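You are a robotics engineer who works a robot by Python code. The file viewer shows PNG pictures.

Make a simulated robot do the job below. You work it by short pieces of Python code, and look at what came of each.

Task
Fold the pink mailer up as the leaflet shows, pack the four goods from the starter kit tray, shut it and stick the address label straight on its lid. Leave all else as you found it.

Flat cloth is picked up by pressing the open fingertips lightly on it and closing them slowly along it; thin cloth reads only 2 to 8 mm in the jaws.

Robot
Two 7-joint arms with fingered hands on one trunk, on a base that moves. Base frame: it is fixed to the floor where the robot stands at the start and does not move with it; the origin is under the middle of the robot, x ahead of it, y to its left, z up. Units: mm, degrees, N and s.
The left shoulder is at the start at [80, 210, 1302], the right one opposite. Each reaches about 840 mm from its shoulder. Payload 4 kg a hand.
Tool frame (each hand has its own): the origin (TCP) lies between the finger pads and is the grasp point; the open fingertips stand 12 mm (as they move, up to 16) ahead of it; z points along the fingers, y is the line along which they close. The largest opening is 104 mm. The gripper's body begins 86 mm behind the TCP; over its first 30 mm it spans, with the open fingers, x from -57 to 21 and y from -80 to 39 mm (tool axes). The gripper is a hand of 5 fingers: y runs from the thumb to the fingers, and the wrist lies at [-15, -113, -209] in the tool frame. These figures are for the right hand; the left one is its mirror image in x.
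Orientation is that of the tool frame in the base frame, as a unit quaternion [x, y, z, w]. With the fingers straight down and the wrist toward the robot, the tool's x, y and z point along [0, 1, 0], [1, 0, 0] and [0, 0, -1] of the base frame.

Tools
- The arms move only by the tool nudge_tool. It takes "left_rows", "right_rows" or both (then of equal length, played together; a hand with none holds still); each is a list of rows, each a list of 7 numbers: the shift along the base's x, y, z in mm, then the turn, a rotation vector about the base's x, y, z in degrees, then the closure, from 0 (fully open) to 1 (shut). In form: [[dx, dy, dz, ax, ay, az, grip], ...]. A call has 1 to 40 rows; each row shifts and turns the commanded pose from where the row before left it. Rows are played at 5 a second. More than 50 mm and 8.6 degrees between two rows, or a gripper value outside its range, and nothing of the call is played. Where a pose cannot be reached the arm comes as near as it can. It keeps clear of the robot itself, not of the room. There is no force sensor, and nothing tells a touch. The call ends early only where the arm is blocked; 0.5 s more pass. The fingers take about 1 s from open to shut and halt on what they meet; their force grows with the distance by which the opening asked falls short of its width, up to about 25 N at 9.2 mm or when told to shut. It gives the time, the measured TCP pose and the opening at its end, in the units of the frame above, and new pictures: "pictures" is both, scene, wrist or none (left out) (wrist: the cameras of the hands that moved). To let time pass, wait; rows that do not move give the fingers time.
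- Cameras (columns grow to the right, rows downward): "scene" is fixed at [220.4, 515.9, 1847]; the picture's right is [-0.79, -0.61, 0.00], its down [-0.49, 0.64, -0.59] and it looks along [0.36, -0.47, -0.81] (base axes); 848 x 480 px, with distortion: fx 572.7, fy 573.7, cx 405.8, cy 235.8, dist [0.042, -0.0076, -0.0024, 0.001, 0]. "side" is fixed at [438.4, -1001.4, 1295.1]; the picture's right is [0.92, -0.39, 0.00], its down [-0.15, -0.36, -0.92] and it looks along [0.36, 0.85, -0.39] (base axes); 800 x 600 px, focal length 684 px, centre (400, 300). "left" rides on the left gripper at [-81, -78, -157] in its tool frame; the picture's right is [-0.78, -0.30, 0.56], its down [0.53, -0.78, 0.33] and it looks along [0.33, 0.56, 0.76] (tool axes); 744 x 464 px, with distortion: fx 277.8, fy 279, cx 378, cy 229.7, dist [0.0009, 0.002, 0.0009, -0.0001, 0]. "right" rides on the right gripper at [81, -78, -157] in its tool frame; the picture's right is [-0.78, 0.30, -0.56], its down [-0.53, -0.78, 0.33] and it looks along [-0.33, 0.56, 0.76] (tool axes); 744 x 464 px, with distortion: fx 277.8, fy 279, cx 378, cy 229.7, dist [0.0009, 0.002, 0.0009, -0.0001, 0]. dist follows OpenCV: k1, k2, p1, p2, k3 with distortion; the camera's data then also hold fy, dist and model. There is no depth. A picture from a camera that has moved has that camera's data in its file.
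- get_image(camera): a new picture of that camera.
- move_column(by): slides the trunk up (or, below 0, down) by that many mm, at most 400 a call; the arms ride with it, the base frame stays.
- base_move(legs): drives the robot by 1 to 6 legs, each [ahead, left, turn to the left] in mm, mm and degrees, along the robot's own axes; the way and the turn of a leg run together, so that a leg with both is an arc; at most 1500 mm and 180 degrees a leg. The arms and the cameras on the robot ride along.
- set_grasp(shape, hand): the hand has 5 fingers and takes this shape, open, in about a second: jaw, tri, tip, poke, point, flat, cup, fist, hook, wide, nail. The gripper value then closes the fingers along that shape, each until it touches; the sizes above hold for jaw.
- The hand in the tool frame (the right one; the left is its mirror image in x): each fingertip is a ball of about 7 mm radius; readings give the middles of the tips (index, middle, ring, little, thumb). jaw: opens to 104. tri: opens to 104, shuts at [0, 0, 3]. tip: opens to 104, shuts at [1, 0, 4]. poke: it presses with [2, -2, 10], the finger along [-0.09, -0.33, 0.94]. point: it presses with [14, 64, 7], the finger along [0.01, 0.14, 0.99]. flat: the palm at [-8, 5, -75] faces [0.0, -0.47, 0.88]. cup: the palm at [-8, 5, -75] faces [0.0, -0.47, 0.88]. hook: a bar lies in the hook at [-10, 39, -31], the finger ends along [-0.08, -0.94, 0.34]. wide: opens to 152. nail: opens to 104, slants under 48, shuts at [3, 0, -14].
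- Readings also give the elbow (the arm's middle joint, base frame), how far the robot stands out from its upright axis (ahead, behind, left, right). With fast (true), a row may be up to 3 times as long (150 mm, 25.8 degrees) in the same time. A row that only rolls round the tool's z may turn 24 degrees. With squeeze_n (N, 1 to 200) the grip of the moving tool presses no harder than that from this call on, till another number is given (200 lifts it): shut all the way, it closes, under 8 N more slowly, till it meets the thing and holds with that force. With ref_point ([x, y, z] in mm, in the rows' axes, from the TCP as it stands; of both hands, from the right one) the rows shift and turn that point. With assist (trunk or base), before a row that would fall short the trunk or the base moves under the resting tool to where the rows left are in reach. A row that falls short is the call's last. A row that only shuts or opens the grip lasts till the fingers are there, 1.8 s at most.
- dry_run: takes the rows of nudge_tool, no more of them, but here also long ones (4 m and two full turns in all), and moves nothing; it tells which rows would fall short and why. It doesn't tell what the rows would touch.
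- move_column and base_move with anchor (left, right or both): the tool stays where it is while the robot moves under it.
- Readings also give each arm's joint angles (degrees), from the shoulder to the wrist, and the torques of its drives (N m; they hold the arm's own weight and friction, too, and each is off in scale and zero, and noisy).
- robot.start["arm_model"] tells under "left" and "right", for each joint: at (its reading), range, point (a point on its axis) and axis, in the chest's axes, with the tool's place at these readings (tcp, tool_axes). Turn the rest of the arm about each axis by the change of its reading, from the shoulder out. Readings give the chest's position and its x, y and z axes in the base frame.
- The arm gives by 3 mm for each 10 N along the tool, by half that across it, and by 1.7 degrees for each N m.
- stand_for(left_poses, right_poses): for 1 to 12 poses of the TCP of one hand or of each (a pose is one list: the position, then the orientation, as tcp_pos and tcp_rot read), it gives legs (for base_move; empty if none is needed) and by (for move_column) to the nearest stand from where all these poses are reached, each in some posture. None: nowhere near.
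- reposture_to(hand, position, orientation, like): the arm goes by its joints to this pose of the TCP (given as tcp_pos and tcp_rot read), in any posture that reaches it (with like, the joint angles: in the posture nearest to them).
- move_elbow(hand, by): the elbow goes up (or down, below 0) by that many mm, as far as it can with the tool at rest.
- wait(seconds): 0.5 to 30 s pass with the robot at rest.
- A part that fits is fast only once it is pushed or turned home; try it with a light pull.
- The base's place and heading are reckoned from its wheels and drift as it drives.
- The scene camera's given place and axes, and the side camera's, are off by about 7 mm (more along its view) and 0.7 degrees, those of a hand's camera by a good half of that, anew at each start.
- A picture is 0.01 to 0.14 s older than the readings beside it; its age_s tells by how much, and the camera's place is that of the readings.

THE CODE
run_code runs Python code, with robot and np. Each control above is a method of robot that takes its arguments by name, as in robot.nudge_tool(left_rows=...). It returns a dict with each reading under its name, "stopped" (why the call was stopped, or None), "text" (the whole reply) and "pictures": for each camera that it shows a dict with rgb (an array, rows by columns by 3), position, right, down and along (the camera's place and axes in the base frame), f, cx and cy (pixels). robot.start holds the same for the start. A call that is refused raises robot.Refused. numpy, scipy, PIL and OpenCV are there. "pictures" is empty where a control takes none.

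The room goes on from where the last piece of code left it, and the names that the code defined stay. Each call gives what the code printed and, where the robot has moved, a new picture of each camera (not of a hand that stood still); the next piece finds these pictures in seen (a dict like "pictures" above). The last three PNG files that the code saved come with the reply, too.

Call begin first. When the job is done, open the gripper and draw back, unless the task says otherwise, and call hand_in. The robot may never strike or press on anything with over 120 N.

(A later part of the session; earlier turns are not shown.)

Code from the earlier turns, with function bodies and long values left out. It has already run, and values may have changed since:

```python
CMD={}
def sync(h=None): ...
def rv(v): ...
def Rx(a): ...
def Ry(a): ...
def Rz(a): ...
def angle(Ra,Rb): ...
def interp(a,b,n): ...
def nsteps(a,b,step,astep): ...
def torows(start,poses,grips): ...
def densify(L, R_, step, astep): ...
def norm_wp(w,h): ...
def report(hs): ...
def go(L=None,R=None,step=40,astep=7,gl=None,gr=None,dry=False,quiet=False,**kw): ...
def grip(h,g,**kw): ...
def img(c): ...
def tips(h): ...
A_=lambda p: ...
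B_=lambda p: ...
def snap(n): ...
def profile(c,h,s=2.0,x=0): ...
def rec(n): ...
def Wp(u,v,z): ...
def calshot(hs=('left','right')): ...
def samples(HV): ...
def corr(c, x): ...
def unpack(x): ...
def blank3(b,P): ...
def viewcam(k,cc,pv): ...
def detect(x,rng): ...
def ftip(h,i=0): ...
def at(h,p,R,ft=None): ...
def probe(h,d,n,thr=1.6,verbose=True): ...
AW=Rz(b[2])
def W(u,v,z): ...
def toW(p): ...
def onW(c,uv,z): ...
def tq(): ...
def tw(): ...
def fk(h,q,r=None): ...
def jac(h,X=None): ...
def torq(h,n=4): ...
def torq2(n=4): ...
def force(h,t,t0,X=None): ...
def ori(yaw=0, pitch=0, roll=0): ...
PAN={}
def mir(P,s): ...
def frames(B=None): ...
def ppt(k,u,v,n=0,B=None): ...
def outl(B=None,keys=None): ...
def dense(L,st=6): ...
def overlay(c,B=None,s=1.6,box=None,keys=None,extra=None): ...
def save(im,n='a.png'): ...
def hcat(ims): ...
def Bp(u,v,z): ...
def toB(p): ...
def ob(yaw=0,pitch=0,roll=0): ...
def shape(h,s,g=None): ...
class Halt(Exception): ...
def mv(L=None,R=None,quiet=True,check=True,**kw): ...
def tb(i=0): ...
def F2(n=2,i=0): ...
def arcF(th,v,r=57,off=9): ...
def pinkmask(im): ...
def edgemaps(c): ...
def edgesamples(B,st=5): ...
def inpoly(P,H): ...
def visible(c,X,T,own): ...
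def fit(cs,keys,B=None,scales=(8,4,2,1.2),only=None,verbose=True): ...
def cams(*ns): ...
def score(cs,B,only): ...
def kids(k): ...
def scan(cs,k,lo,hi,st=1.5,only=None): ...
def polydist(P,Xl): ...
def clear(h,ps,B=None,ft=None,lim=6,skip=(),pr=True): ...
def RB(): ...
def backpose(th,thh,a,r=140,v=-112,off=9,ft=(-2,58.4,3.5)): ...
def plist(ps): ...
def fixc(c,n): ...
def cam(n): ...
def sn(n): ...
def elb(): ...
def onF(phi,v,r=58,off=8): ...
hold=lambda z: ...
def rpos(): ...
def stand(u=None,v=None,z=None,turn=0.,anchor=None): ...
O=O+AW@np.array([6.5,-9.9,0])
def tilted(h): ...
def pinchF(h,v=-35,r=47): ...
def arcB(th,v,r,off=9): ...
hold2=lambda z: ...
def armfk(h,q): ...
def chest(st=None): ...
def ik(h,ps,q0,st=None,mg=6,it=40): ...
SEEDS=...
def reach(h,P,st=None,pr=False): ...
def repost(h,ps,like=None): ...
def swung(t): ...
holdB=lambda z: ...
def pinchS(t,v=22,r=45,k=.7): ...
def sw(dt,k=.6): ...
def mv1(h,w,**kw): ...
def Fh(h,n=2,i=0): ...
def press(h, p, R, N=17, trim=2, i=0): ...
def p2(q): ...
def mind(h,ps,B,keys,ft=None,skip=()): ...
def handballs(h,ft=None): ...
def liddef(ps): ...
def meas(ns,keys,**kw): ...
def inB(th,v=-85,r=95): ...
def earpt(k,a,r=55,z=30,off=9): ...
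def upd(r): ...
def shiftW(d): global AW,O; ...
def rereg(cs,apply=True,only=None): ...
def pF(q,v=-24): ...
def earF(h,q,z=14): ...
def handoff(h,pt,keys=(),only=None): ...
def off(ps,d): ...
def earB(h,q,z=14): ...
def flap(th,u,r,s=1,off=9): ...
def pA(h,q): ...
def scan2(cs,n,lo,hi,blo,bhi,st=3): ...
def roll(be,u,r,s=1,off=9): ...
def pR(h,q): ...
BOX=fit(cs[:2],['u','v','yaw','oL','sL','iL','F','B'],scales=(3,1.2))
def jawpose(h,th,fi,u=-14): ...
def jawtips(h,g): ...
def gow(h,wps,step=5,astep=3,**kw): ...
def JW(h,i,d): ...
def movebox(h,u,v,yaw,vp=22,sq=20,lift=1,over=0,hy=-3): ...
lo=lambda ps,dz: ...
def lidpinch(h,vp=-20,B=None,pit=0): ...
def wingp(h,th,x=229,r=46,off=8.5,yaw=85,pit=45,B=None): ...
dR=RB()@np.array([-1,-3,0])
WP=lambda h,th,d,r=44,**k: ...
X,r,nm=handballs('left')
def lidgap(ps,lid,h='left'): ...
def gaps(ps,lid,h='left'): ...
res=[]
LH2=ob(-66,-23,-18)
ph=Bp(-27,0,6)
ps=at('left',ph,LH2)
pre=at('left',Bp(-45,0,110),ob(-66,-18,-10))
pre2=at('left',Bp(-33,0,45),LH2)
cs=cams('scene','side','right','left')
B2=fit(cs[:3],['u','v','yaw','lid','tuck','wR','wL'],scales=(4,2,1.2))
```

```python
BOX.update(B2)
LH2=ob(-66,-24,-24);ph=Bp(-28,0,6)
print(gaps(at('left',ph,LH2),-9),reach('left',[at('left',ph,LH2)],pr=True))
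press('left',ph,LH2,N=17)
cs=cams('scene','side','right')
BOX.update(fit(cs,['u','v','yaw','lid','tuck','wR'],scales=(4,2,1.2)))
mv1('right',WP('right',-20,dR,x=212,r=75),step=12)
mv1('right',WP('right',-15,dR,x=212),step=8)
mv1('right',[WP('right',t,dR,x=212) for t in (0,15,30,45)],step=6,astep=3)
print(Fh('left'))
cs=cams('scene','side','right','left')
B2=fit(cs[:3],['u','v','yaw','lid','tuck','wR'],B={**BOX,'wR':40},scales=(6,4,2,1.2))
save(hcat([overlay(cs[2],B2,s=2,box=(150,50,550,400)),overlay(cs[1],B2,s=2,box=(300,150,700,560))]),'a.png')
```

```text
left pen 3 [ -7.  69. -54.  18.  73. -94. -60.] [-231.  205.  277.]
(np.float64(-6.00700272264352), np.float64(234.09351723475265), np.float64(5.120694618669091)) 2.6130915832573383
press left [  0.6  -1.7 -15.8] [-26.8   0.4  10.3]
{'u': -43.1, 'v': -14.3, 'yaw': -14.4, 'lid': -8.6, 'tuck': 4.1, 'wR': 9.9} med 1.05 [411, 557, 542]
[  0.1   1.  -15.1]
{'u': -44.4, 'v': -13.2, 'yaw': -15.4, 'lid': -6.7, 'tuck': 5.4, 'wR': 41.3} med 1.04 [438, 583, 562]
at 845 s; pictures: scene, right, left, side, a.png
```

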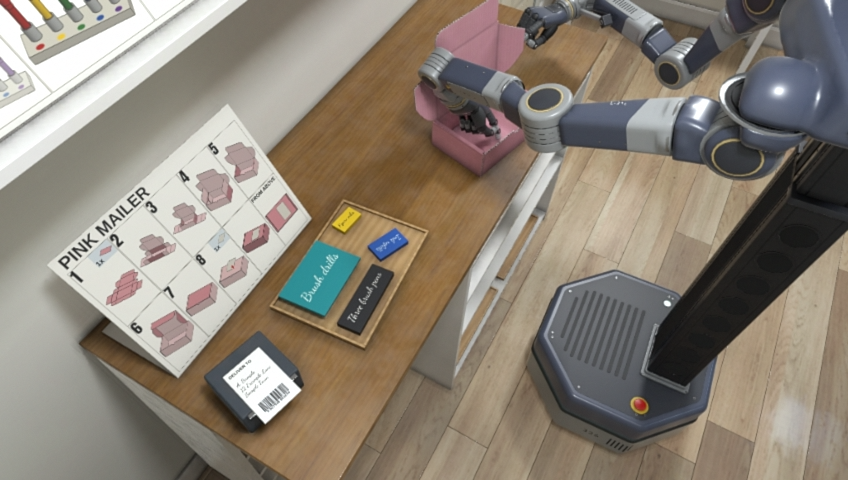

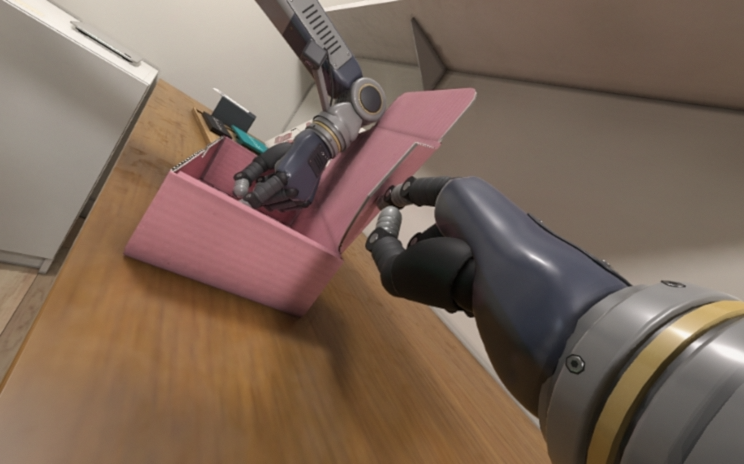

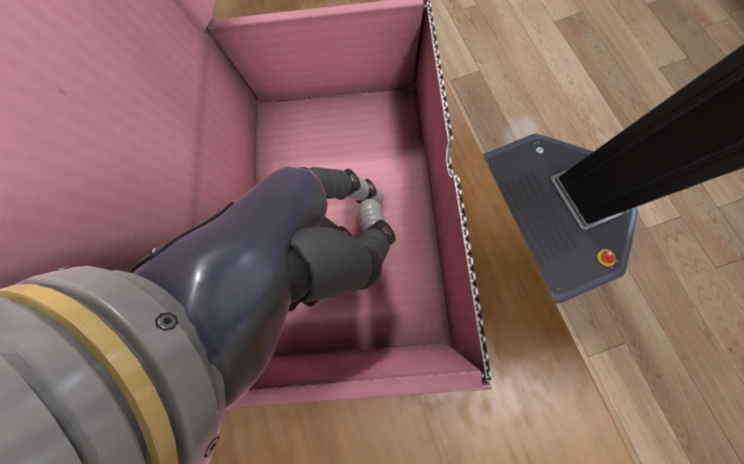

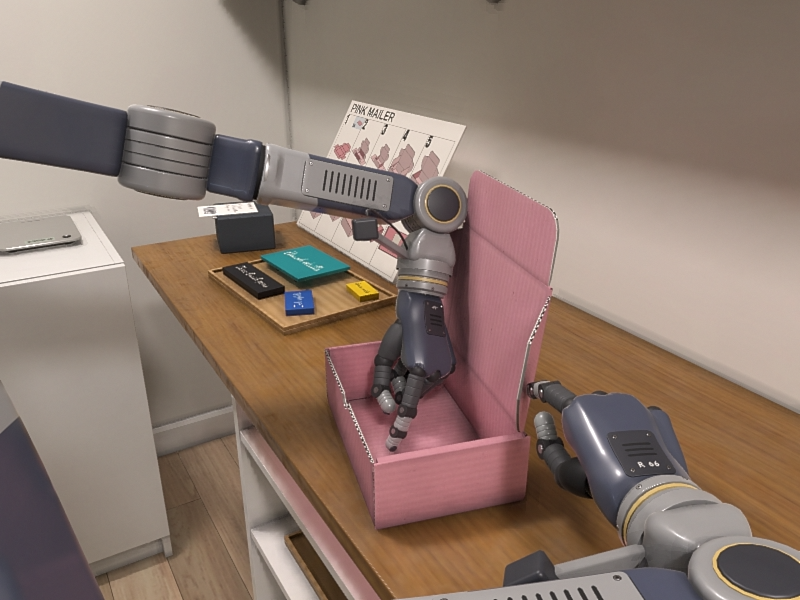

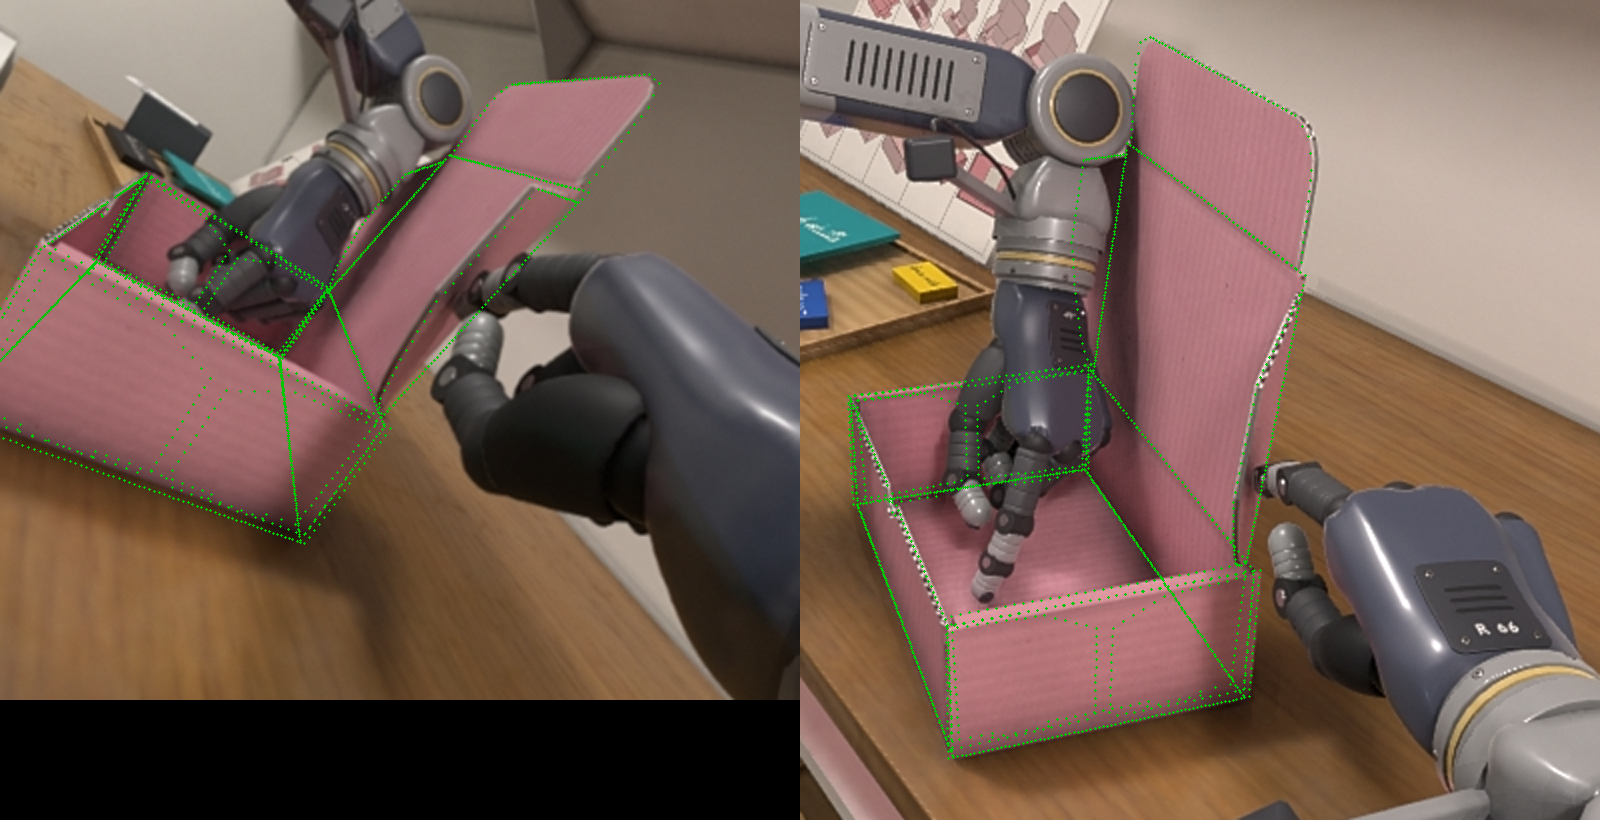

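```python
BOX.update(B2);dR=RB()@np.array([-2,-2,0])
mv1('right',[WP('right',t,dR,x=212) for t in (60,75,90,100,110)],step=6,astep=3)
print(Fh('left'))
cs=cams('scene','side','right','left')
B2=fit(cs[:3],['u','v','yaw','lid','tuck','wR'],B={**BOX,'wR':105},scales=(6,4,2,1.2))
save(hcat([overlay(cs[2],B2,s=2,box=(150,50,550,400)),overlay(cs[1],B2,s=2,box=(300,150,700,560))]),'a.png')
```

```text
[  0.4  -0.3 -15.7]
{'u': -45.7, 'v': -13.5, 'yaw': -15.4, 'lid': -7.7, 'tuck': 6.9, 'wR': 107.0} med 1.10 [434, 564, 495]
at 849 s; pictures: scene, right, side, a.png
```

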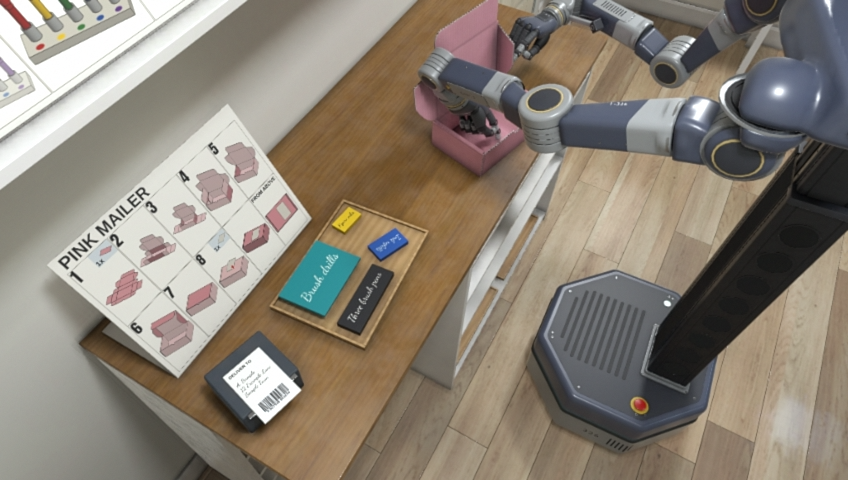

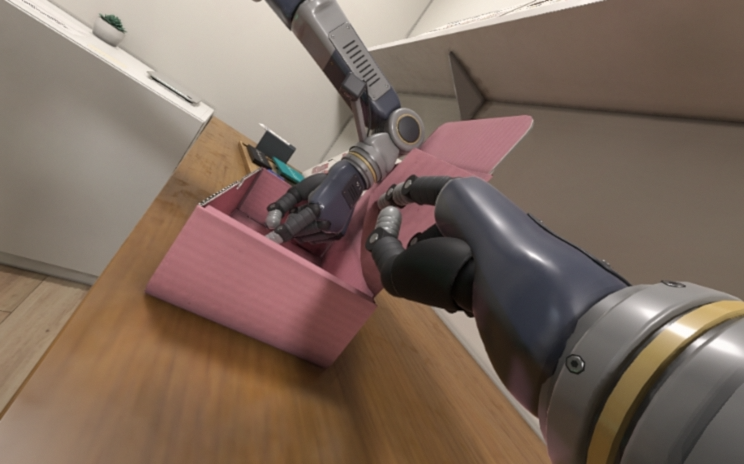

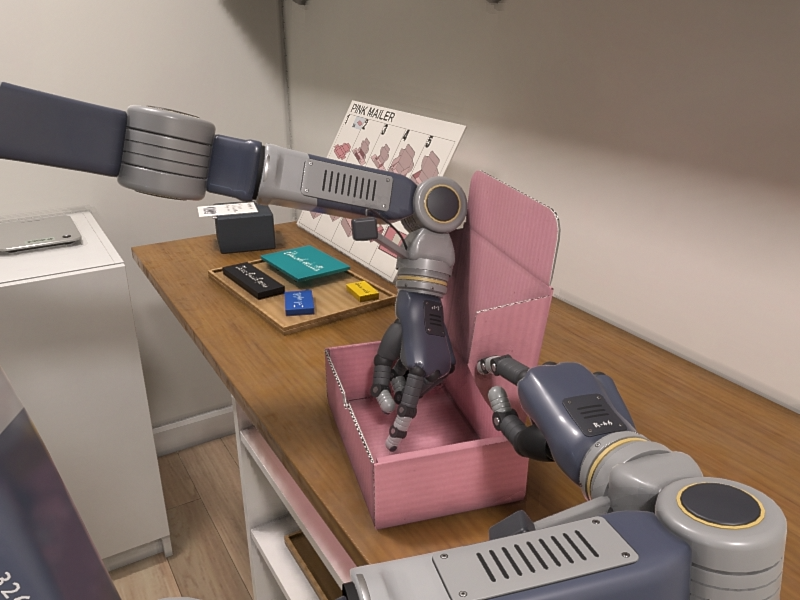

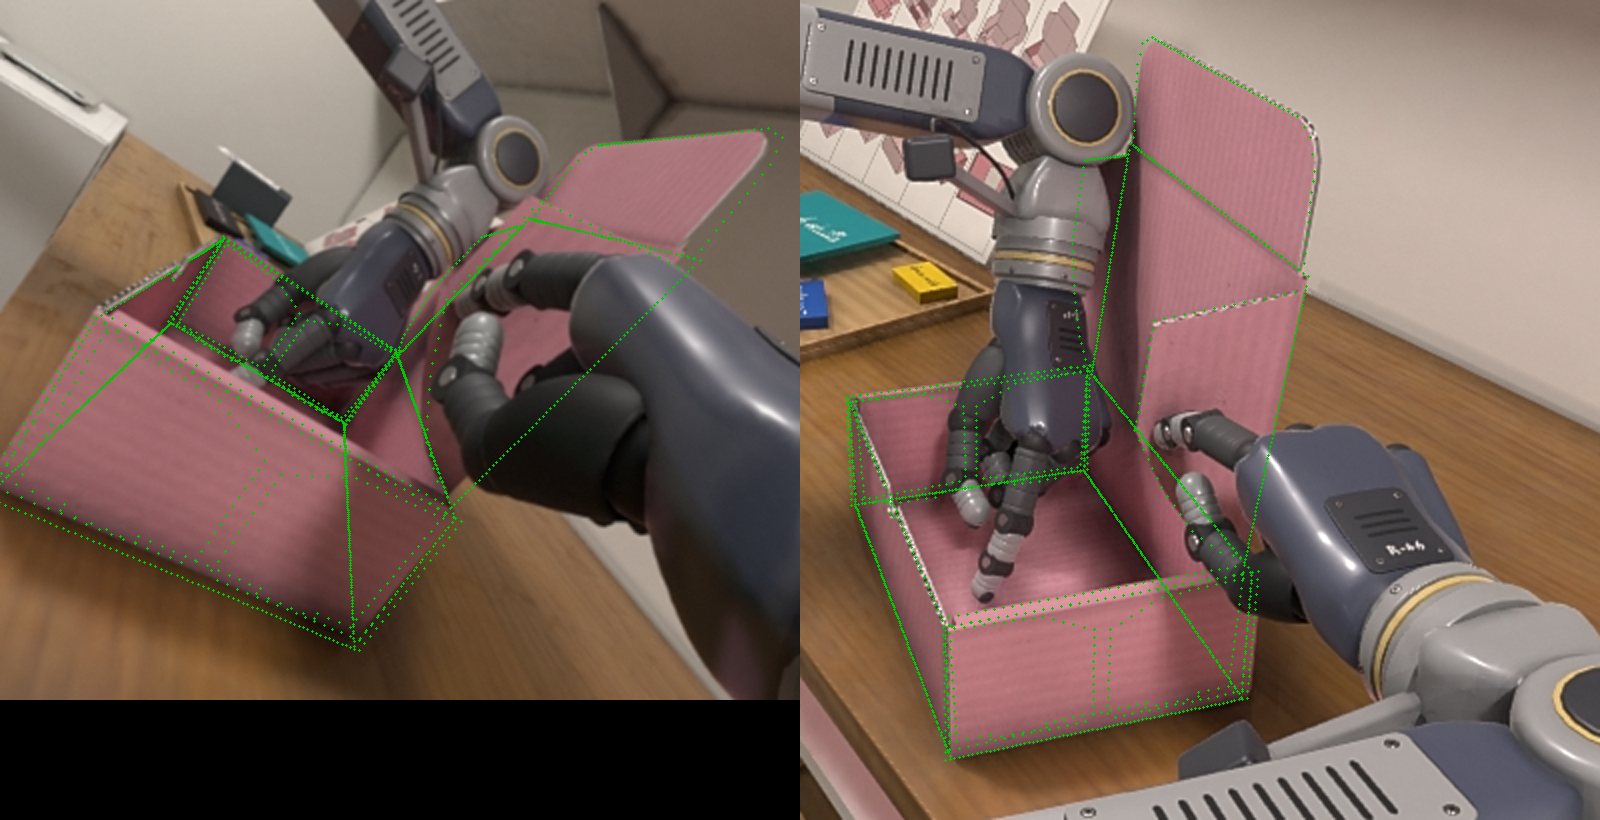

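```python
BOX.update(B2);dR=RB()@np.array([0,-1,0])
mv1('right',[WP('right',t,dR,x=212,r=42) for t in (120,128,136)],step=4,astep=3)
cs=cams('scene','side','right')
B2=fit(cs[:3],['u','v','yaw','lid','tuck','wR'],B={**BOX,'wR':131},scales=(6,4,2,1.2))
im1=overlay(cs[1],B2,s=2,box=(300,150,700,560))
mv1('right',[WP('right',t,dR,x=212,r=42) for t in (120,105,90,70)],step=6,astep=3)
mv1('right',(CMD['right'][0]+RB()@np.array([0,-40,0]),None),step=12)
cs=cams('scene','side','right')
B2=fit(cs[:3],['u','v','yaw','lid','tuck','wR'],B={**BOX,'wR':88},scales=(6,4,2,1.2))
save(hcat([im1,overlay(cs[1],B2,s=2,box=(300,150,700,560))]),'a.png')
```

```text
{'u': -44.6, 'v': -12.4, 'yaw': -15.3, 'lid': -9.9, 'tuck': 7.4, 'wR': 129.6} med 1.12 [426, 581, 505]
{'u': -44.8, 'v': -13.7, 'yaw': -15.3, 'lid': -8.7, 'tuck': 3.8, 'wR': 87.2} med 1.03 [435, 586, 503]
at 855 s; pictures: scene, right, left, side, a.png
```

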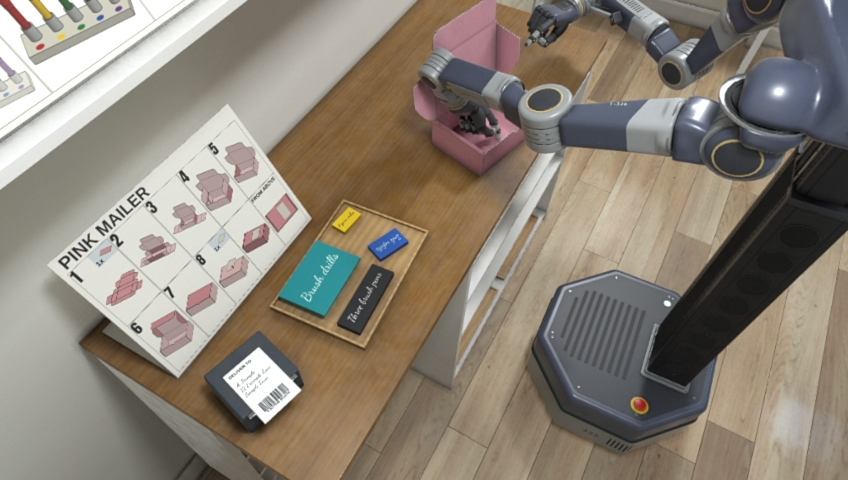

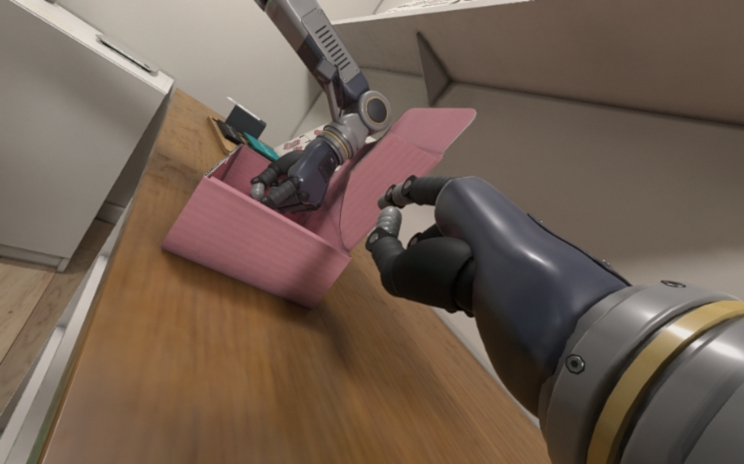

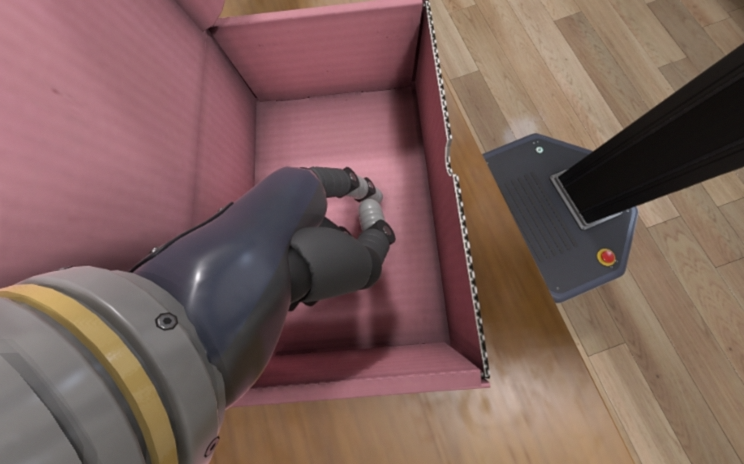

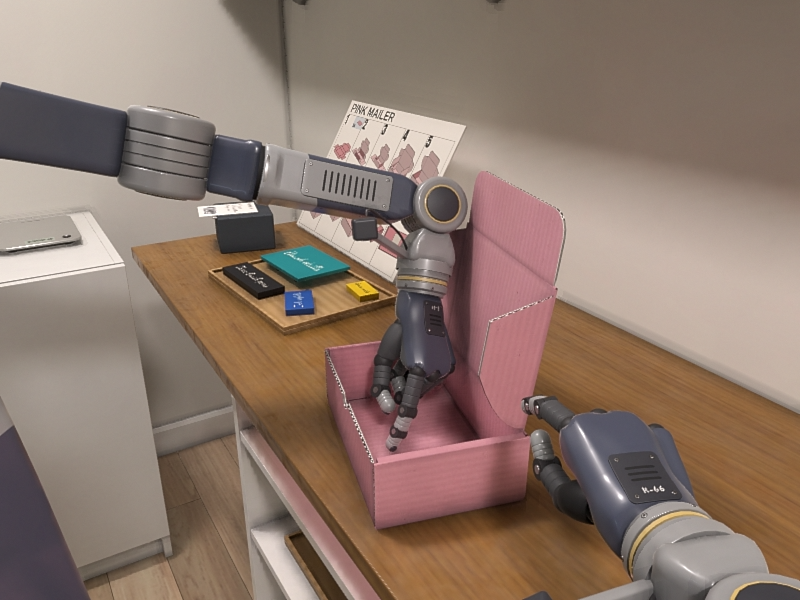

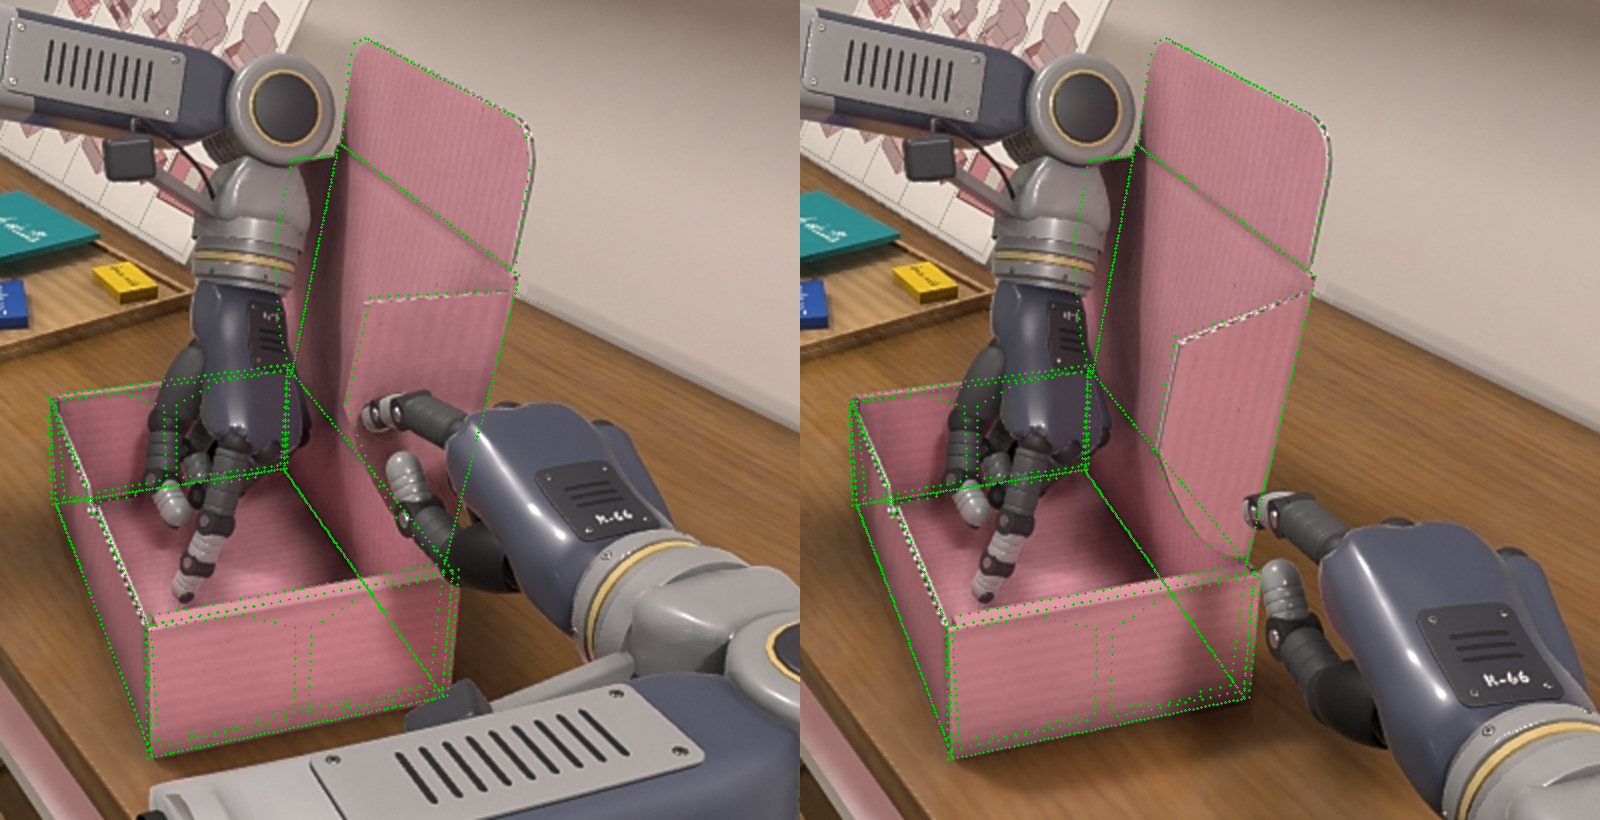

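```python
BOX.update(B2);Bw={**BOX,'lid':-9}
mv1('right',[WP('right',t,dR,x=212,r=41,B=Bw) for t in (75,90,105,120,132,141)],step=7,astep=3)
cs=cams('scene','side','right')
B2=fit(cs[:3],['u','v','yaw','lid','tuck','wR'],B={**BOX,'wR':135},scales=(6,4,2,1.2))
mv1('right',[WP('right',t,dR,x=212,r=42) for t in (125,110,95,80)],step=6,astep=3)
mv1('right',(CMD['right'][0]+RB()@np.array([0,-45,0]),None),step=12)
cs=cams('scene','side','right')
B2=fit(cs[:3],['u','v','yaw','lid','tuck','wR'],B={**BOX,'wR':91},scales=(6,4,2,1.2));BOX.update(B2)
```

```text
{'u': -44.5, 'v': -12.9, 'yaw': -15.1, 'lid': -9.9, 'tuck': 3.6, 'wR': 133.4} med 1.09 [434, 579, 511]
{'u': -45.2, 'v': -13.4, 'yaw': -15.3, 'lid': -9.2, 'tuck': 6.2, 'wR': 94.6} med 1.10 [436, 586, 488]
at 863 s; pictures: scene, right, left, side
```

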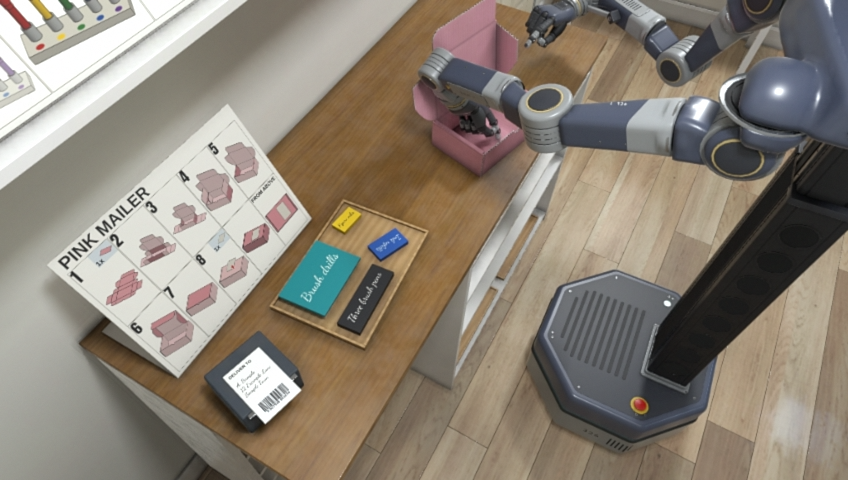

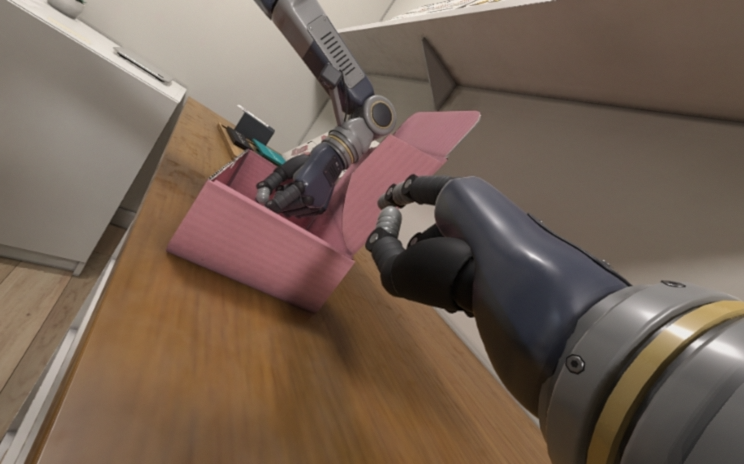

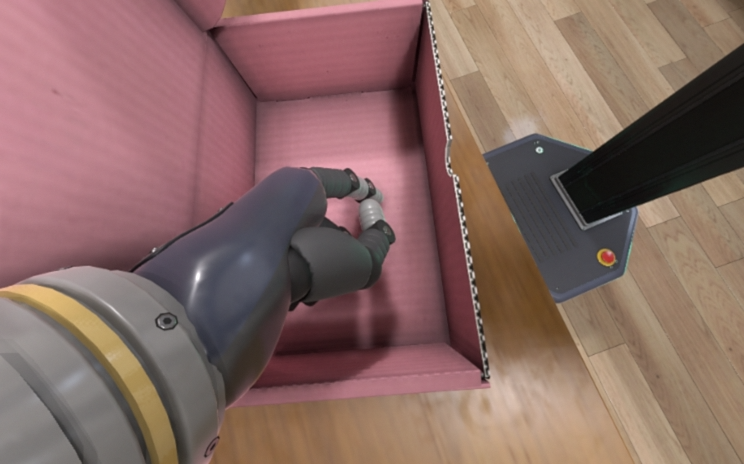

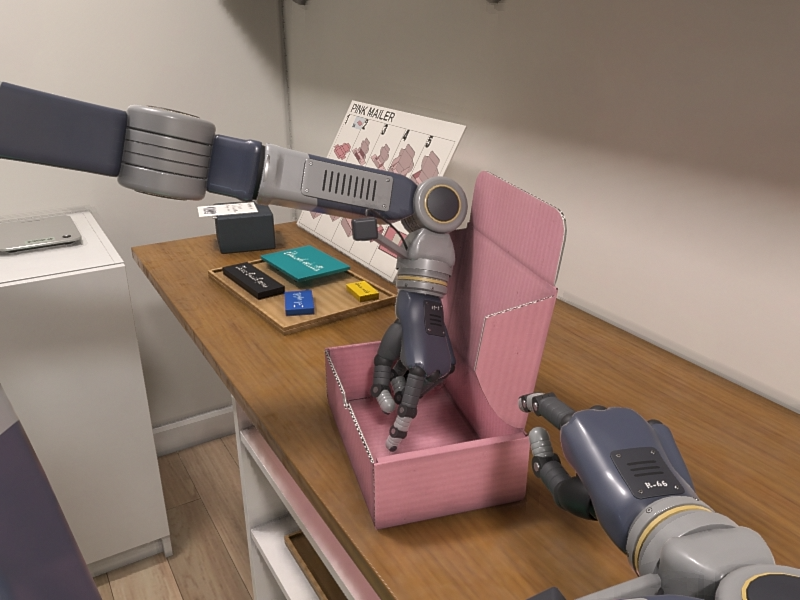

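```python
p,R=CMD['right']
mv1('right',[(p+RB()@np.array([-40,-60,20]),R),at('right',W(-170,-300,190),ob(55,15))],step=30,astep=6)
p,R=CMD['left']
mv1('left',[(p+[0,0,18],R),at('left',Bp(-38,0,50),LH2),pre,at('left',Bp(-60,10,170),ob(-45,-8,-3)),(Bp(-85,20,190),ob(-10,0))],step=20,astep=5)
shape('left','jaw',.55)
cs=cams('scene','side','right','left')
BOX.update(fit(cs,['u','v','yaw','lid','tuck','wR','wL'],scales=(6,4,2,1.2)))
movebox('left',-40,0,13,vp=35,sq=20)
elb()
cs=cams('scene','side','right','left')
B2=fit(cs,['u','v','yaw','lid','tuck','wR','wL'],scales=(12,6,3,1.5))
save(hcat([overlay(cs[0],B2,s=3,box=(380,0,620,220)),overlay(cs[1],B2,s=1.5,box=(250,150,700,600))]),'b.png')
```

```text
left jaw 46.7 [[-6.5, 30.5, 3.9], [11.3, 30.1, 4.3], [26.8, 31.3, -0.6], [43.1, 33.4, -11.7], [0.7, -31.1, 2.7]]
{'u': -46.4, 'v': -13.7, 'yaw': -15.6, 'lid': -9.8, 'tuck': 4.8, 'wR': 92.7, 'wL': 0.2} med 0.97 [545, 312, 605, 421]
left width 0.1 [[-7.0, 5.0, 4.3], [10.9, 4.4, 2.8], [28.8, 2.2, 1.2], [42.1, 3.4, -11.7], [-0.6, -8.4, 2.9]]
left width 40.9 [[-5.3, 27.5, 3.2], [10.5, 27.9, 3.6], [27.8, 28.5, 0.1], [42.4, 30.1, -11.6], [0.0, -28.9, 2.5]]
elbows W [-240.5  310.4  298. ] [-473.4 -327.2  123.9] q [ 14.  70. -89. 103.  31. -98.  92.] [  80.   28.  -25.  110.   74. -111.  -50.]
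{'u': -39.0, 'v': 2.2, 'yaw': 14.2, 'lid': -8.1, 'tuck': 1.0, 'wR': 90.3, 'wL': -4.2} med 0.96 [584, 299, 447, 365]
at 884 s; pictures: scene, right, left, side, b.png
```

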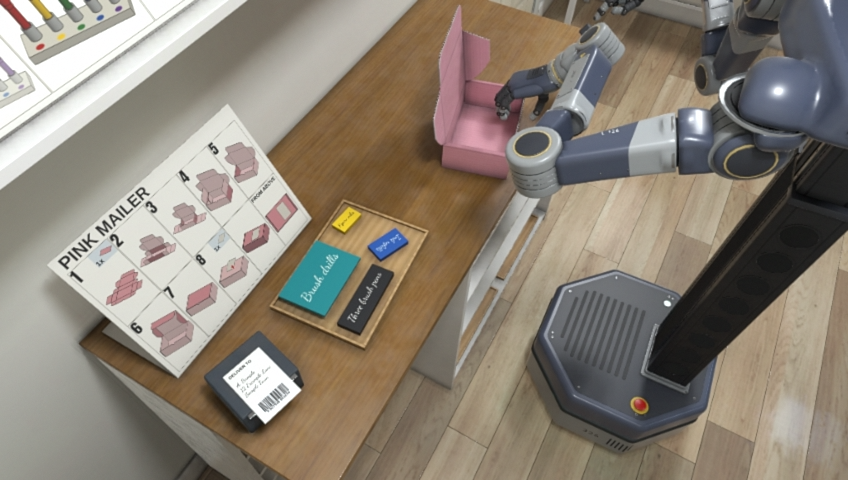

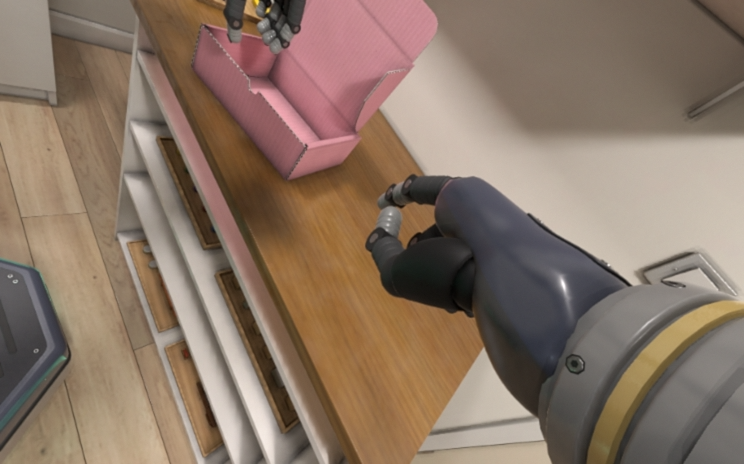

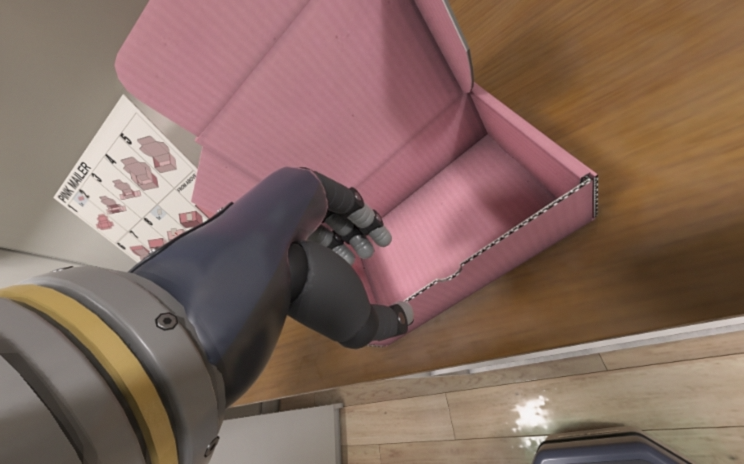

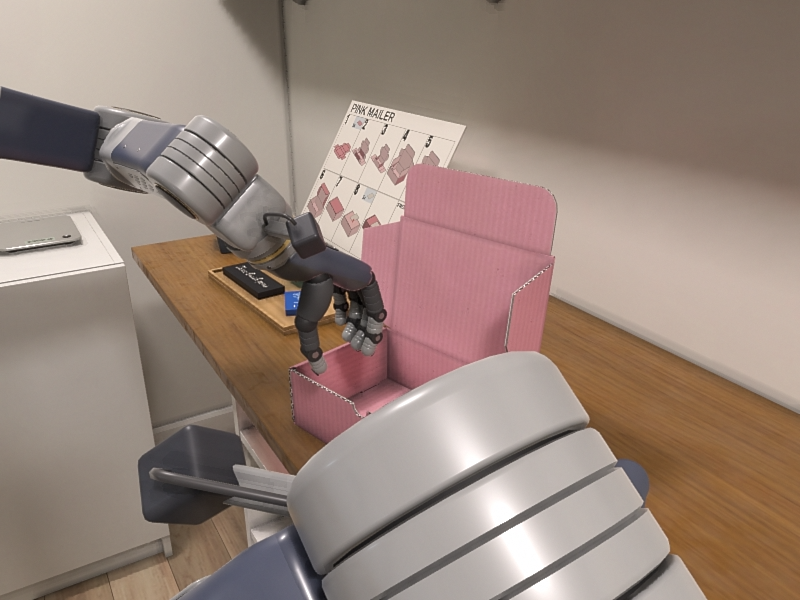

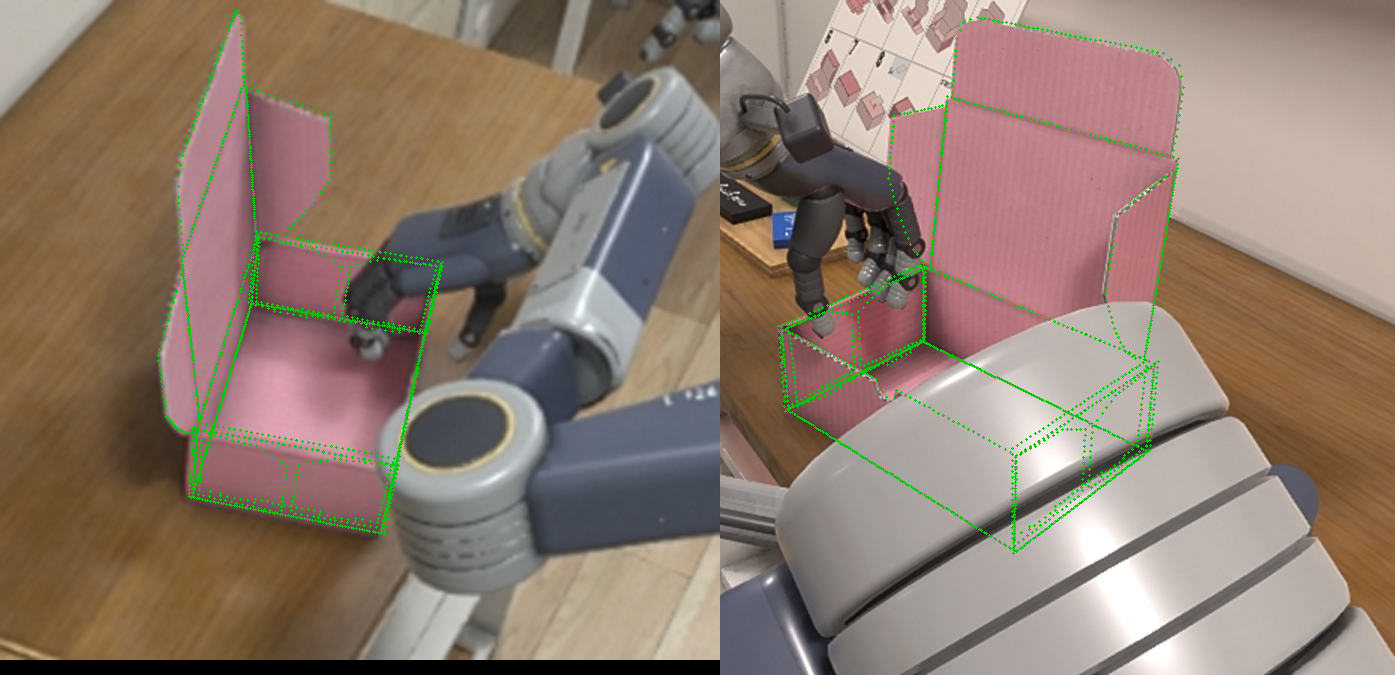

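```python
BOX.update(B2)
mv1('left',[(CMD['left'][0]+[0,0,50],None),(Bp(-60,230,220),ob(-60,20))],step=30,astep=6)
shape('left','point')
def gaps2(h,ps,B=None,keys=('lid','tuck','B','iL','iR','F','wR','wL')):
    X,r,nm=handballs(h);Xw=X@ps[1].T+ps[0];r=np.where(np.array(nm)=='wrist',r-12,r)
    best=None
    for s in SEEDS:
        q,e,el=ik(h,ps,s,None)
        if best is None or e<best[0]: best=(e,el)
    wr=ps[0]+ps[1]@np.array([15 if h=='left' else -15,-113,-209]);el=W(*best[1])
    Fa=np.array([wr+(el-wr)*t for t in np.linspace(.1,.7,10)]);Xw=np.r_[Xw,Fa];r=np.r_[r,np.full(10,38)];nm=list(nm)+['fore']*10
    T=frames(B or BOX);out=[]
    for k in keys:
        R,t=T[k];d=polydist(PAN[k][3],(Xw-t)@R)-r;i=d.argmin();out.append('%s %s %.0f'%(k,nm[i],d[i]))
    return 'e%.0f '%best[0]+' | '.join(out)+' wr '+str(toB(wr).round())+' el '+str(best[1].round())
Bx={**BOX,'wL':140}
for (u,v,y,p_,ro) in ((-28,0,66,-24,24),(-28,40,66,-24,24),(-28,55,66,-24,24),(-25,30,55,-28,22),(-20,20,45,-30,20),(-22,45,58,-26,20)):
    print((u,v,y,p_,ro),gaps2('right',at('right',Bp(u,v,8),ob(y,p_,ro)),Bx))
```

```text
left point 96.2 [[-14.3, 63.2, 0.0], [10.0, -7.1, -57.2], [24.9, -9.8, -63.2], [37.5, -10.3, -66.9], [-18.3, 32.0, -27.0]]
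(-28, 0, 66, -24, 24) e0 lid wrist 4 | tuck wrist 4 | B littleP 5 | iL indexM 93 | iR littleM 28 | F thumbM 35 | wR wrist -31 | wL palm 80 wr [  63. -123.  236.] el [-205. -236.  316.]
(-28, 40, 66, -24, 24) e0 lid wrist 1 | tuck wrist -4 | B littleP 5 | iL indexM 53 | iR palm 55 | F thumbM 35 | wR wrist -2 | wL palm 48 wr [ 63. -83. 236.] el [-212. -214.  292.]
(-28, 55, 66, -24, 24) e0 lid wrist 1 | tuck wrist -4 | B littleP 5 | iL indexM 38 | iR palm 66 | F thumbM 35 | wR wrist 12 | wL palm 37 wr [ 63. -68. 236.] el [-212. -205.  292.]
(-25, 30, 55, -28, 22) e0 lid littleP 10 | tuck wrist 14 | B littleP 10 | iL indexM 64 | iR palm 51 | F thumbM 32 | wR wrist -2 | wL palm 55 wr [ 46. -89. 245.] el [-214. -245.  292.]
(-20, 20, 45, -30, 20) e0 lid littleP 15 | tuck wrist 30 | B littleP 15 | iL indexM 75 | iR littleM 40 | F thumbP 31 | wR wrist -8 | wL palm 63 wr [ 31. -97. 251.] el [-232. -258.  259.]
(-22, 45, 58, -26, 20) e0 lid littleP 9 | tuck wrist 18 | B littleP 10 | iL indexM 48 | iR palm 64 | F thumbM 34 | wR wrist 12 | wL palm 43 wr [ 43. -73. 247.] el [-214. -242.  292.]
at 890 s; pictures: scene, left, side
```

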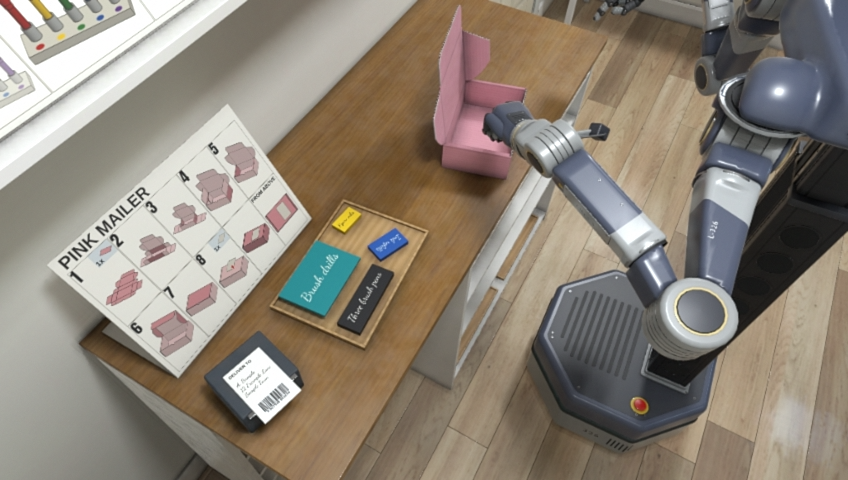

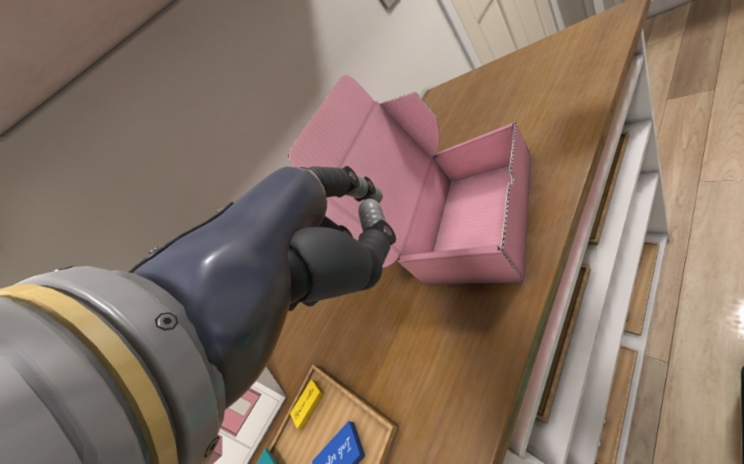

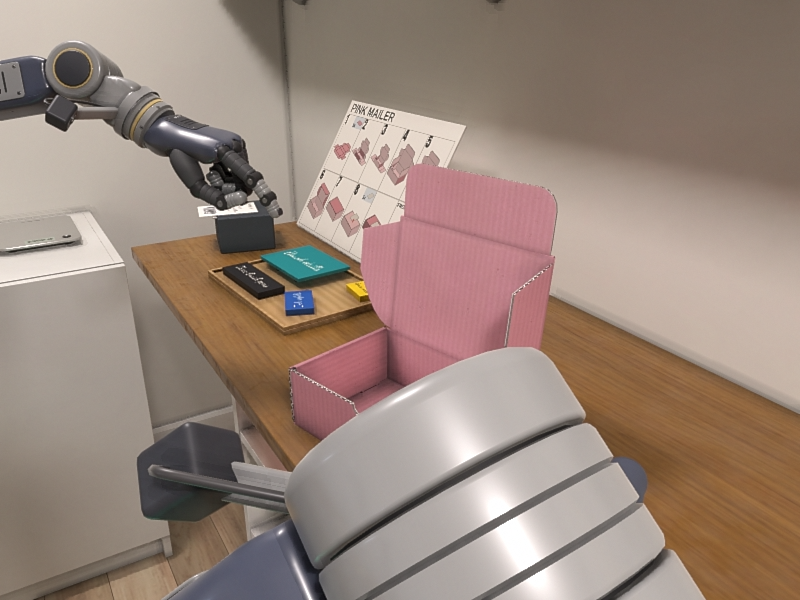

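```python
RH2=ob(66,-24,23);ph=Bp(-28,65,6)
preR=at('right',Bp(-55,65,110),ob(62,-18,8));print(gaps2('right',preR))
preR2=at('right',Bp(-35,65,45),ob(66,-23,19));print(gaps2('right',preR2))
mv1('right',[at('right',Bp(-120,-60,190),ob(45,-5,0)),at('right',Bp(-75,55,160),ob(55,-15,3))],step=25,astep=5)
elb()
upd(robot.move_elbow(hand='right',by=120));elb()
print(go(R=[preR,preR2,at('right',ph-[0,0,10],RH2)],dry=True)[:200])
```

```text
e0 lid littleP 77 | tuck littleP 81 | B littleP 114 | iL indexD 46 | iR ringM 130 | F indexD 34 | wR palm 86 | wL palm 111 wr [-47. -55. 357.] el [-218. -325.  368.]
e0 lid littleP 25 | tuck wrist 30 | B littleP 40 | iL indexM 28 | iR littleM 96 | F thumbM 29 | wR wrist 45 | wL palm 74 wr [ 35. -53. 283.] el [-220. -238.  277.]
elbows W [-524.7  503.4  328.5] [-250.1 -315.9  255. ] q [ 86.  77. -86. 118. 100. -46. -25.] [ 23.  64. -59.  94.  68. -98.  -8.]
elbows W [-519.8  505.   326.1] [-237.4 -368.2  374. ] q [ 86.  77. -86. 118. 100. -46. -25.] [ 30.  86. -84.  94.  90. -75.  -4.]
every row is in reach
right fingertips at the last pose, as now bent (base frame): [[658.0, -363.0, 839.0], [711.0, -405.0, 904.0], [727.0, -406.0, 904.0], [739.0, -404.0, 903.0], [668.0, -382.0, 875.0]]
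every row is in reach
right fingertips at the last pose, as now bent (base frame): [[658.0, -363.0, 839.0], [711.0, -405.0, 904.0], [727.0, -406.0, 904.0], [739.0, -404.0, 903.0], [668.0, -382.0, 875.
at 895 s; pictures: scene, right, side
```

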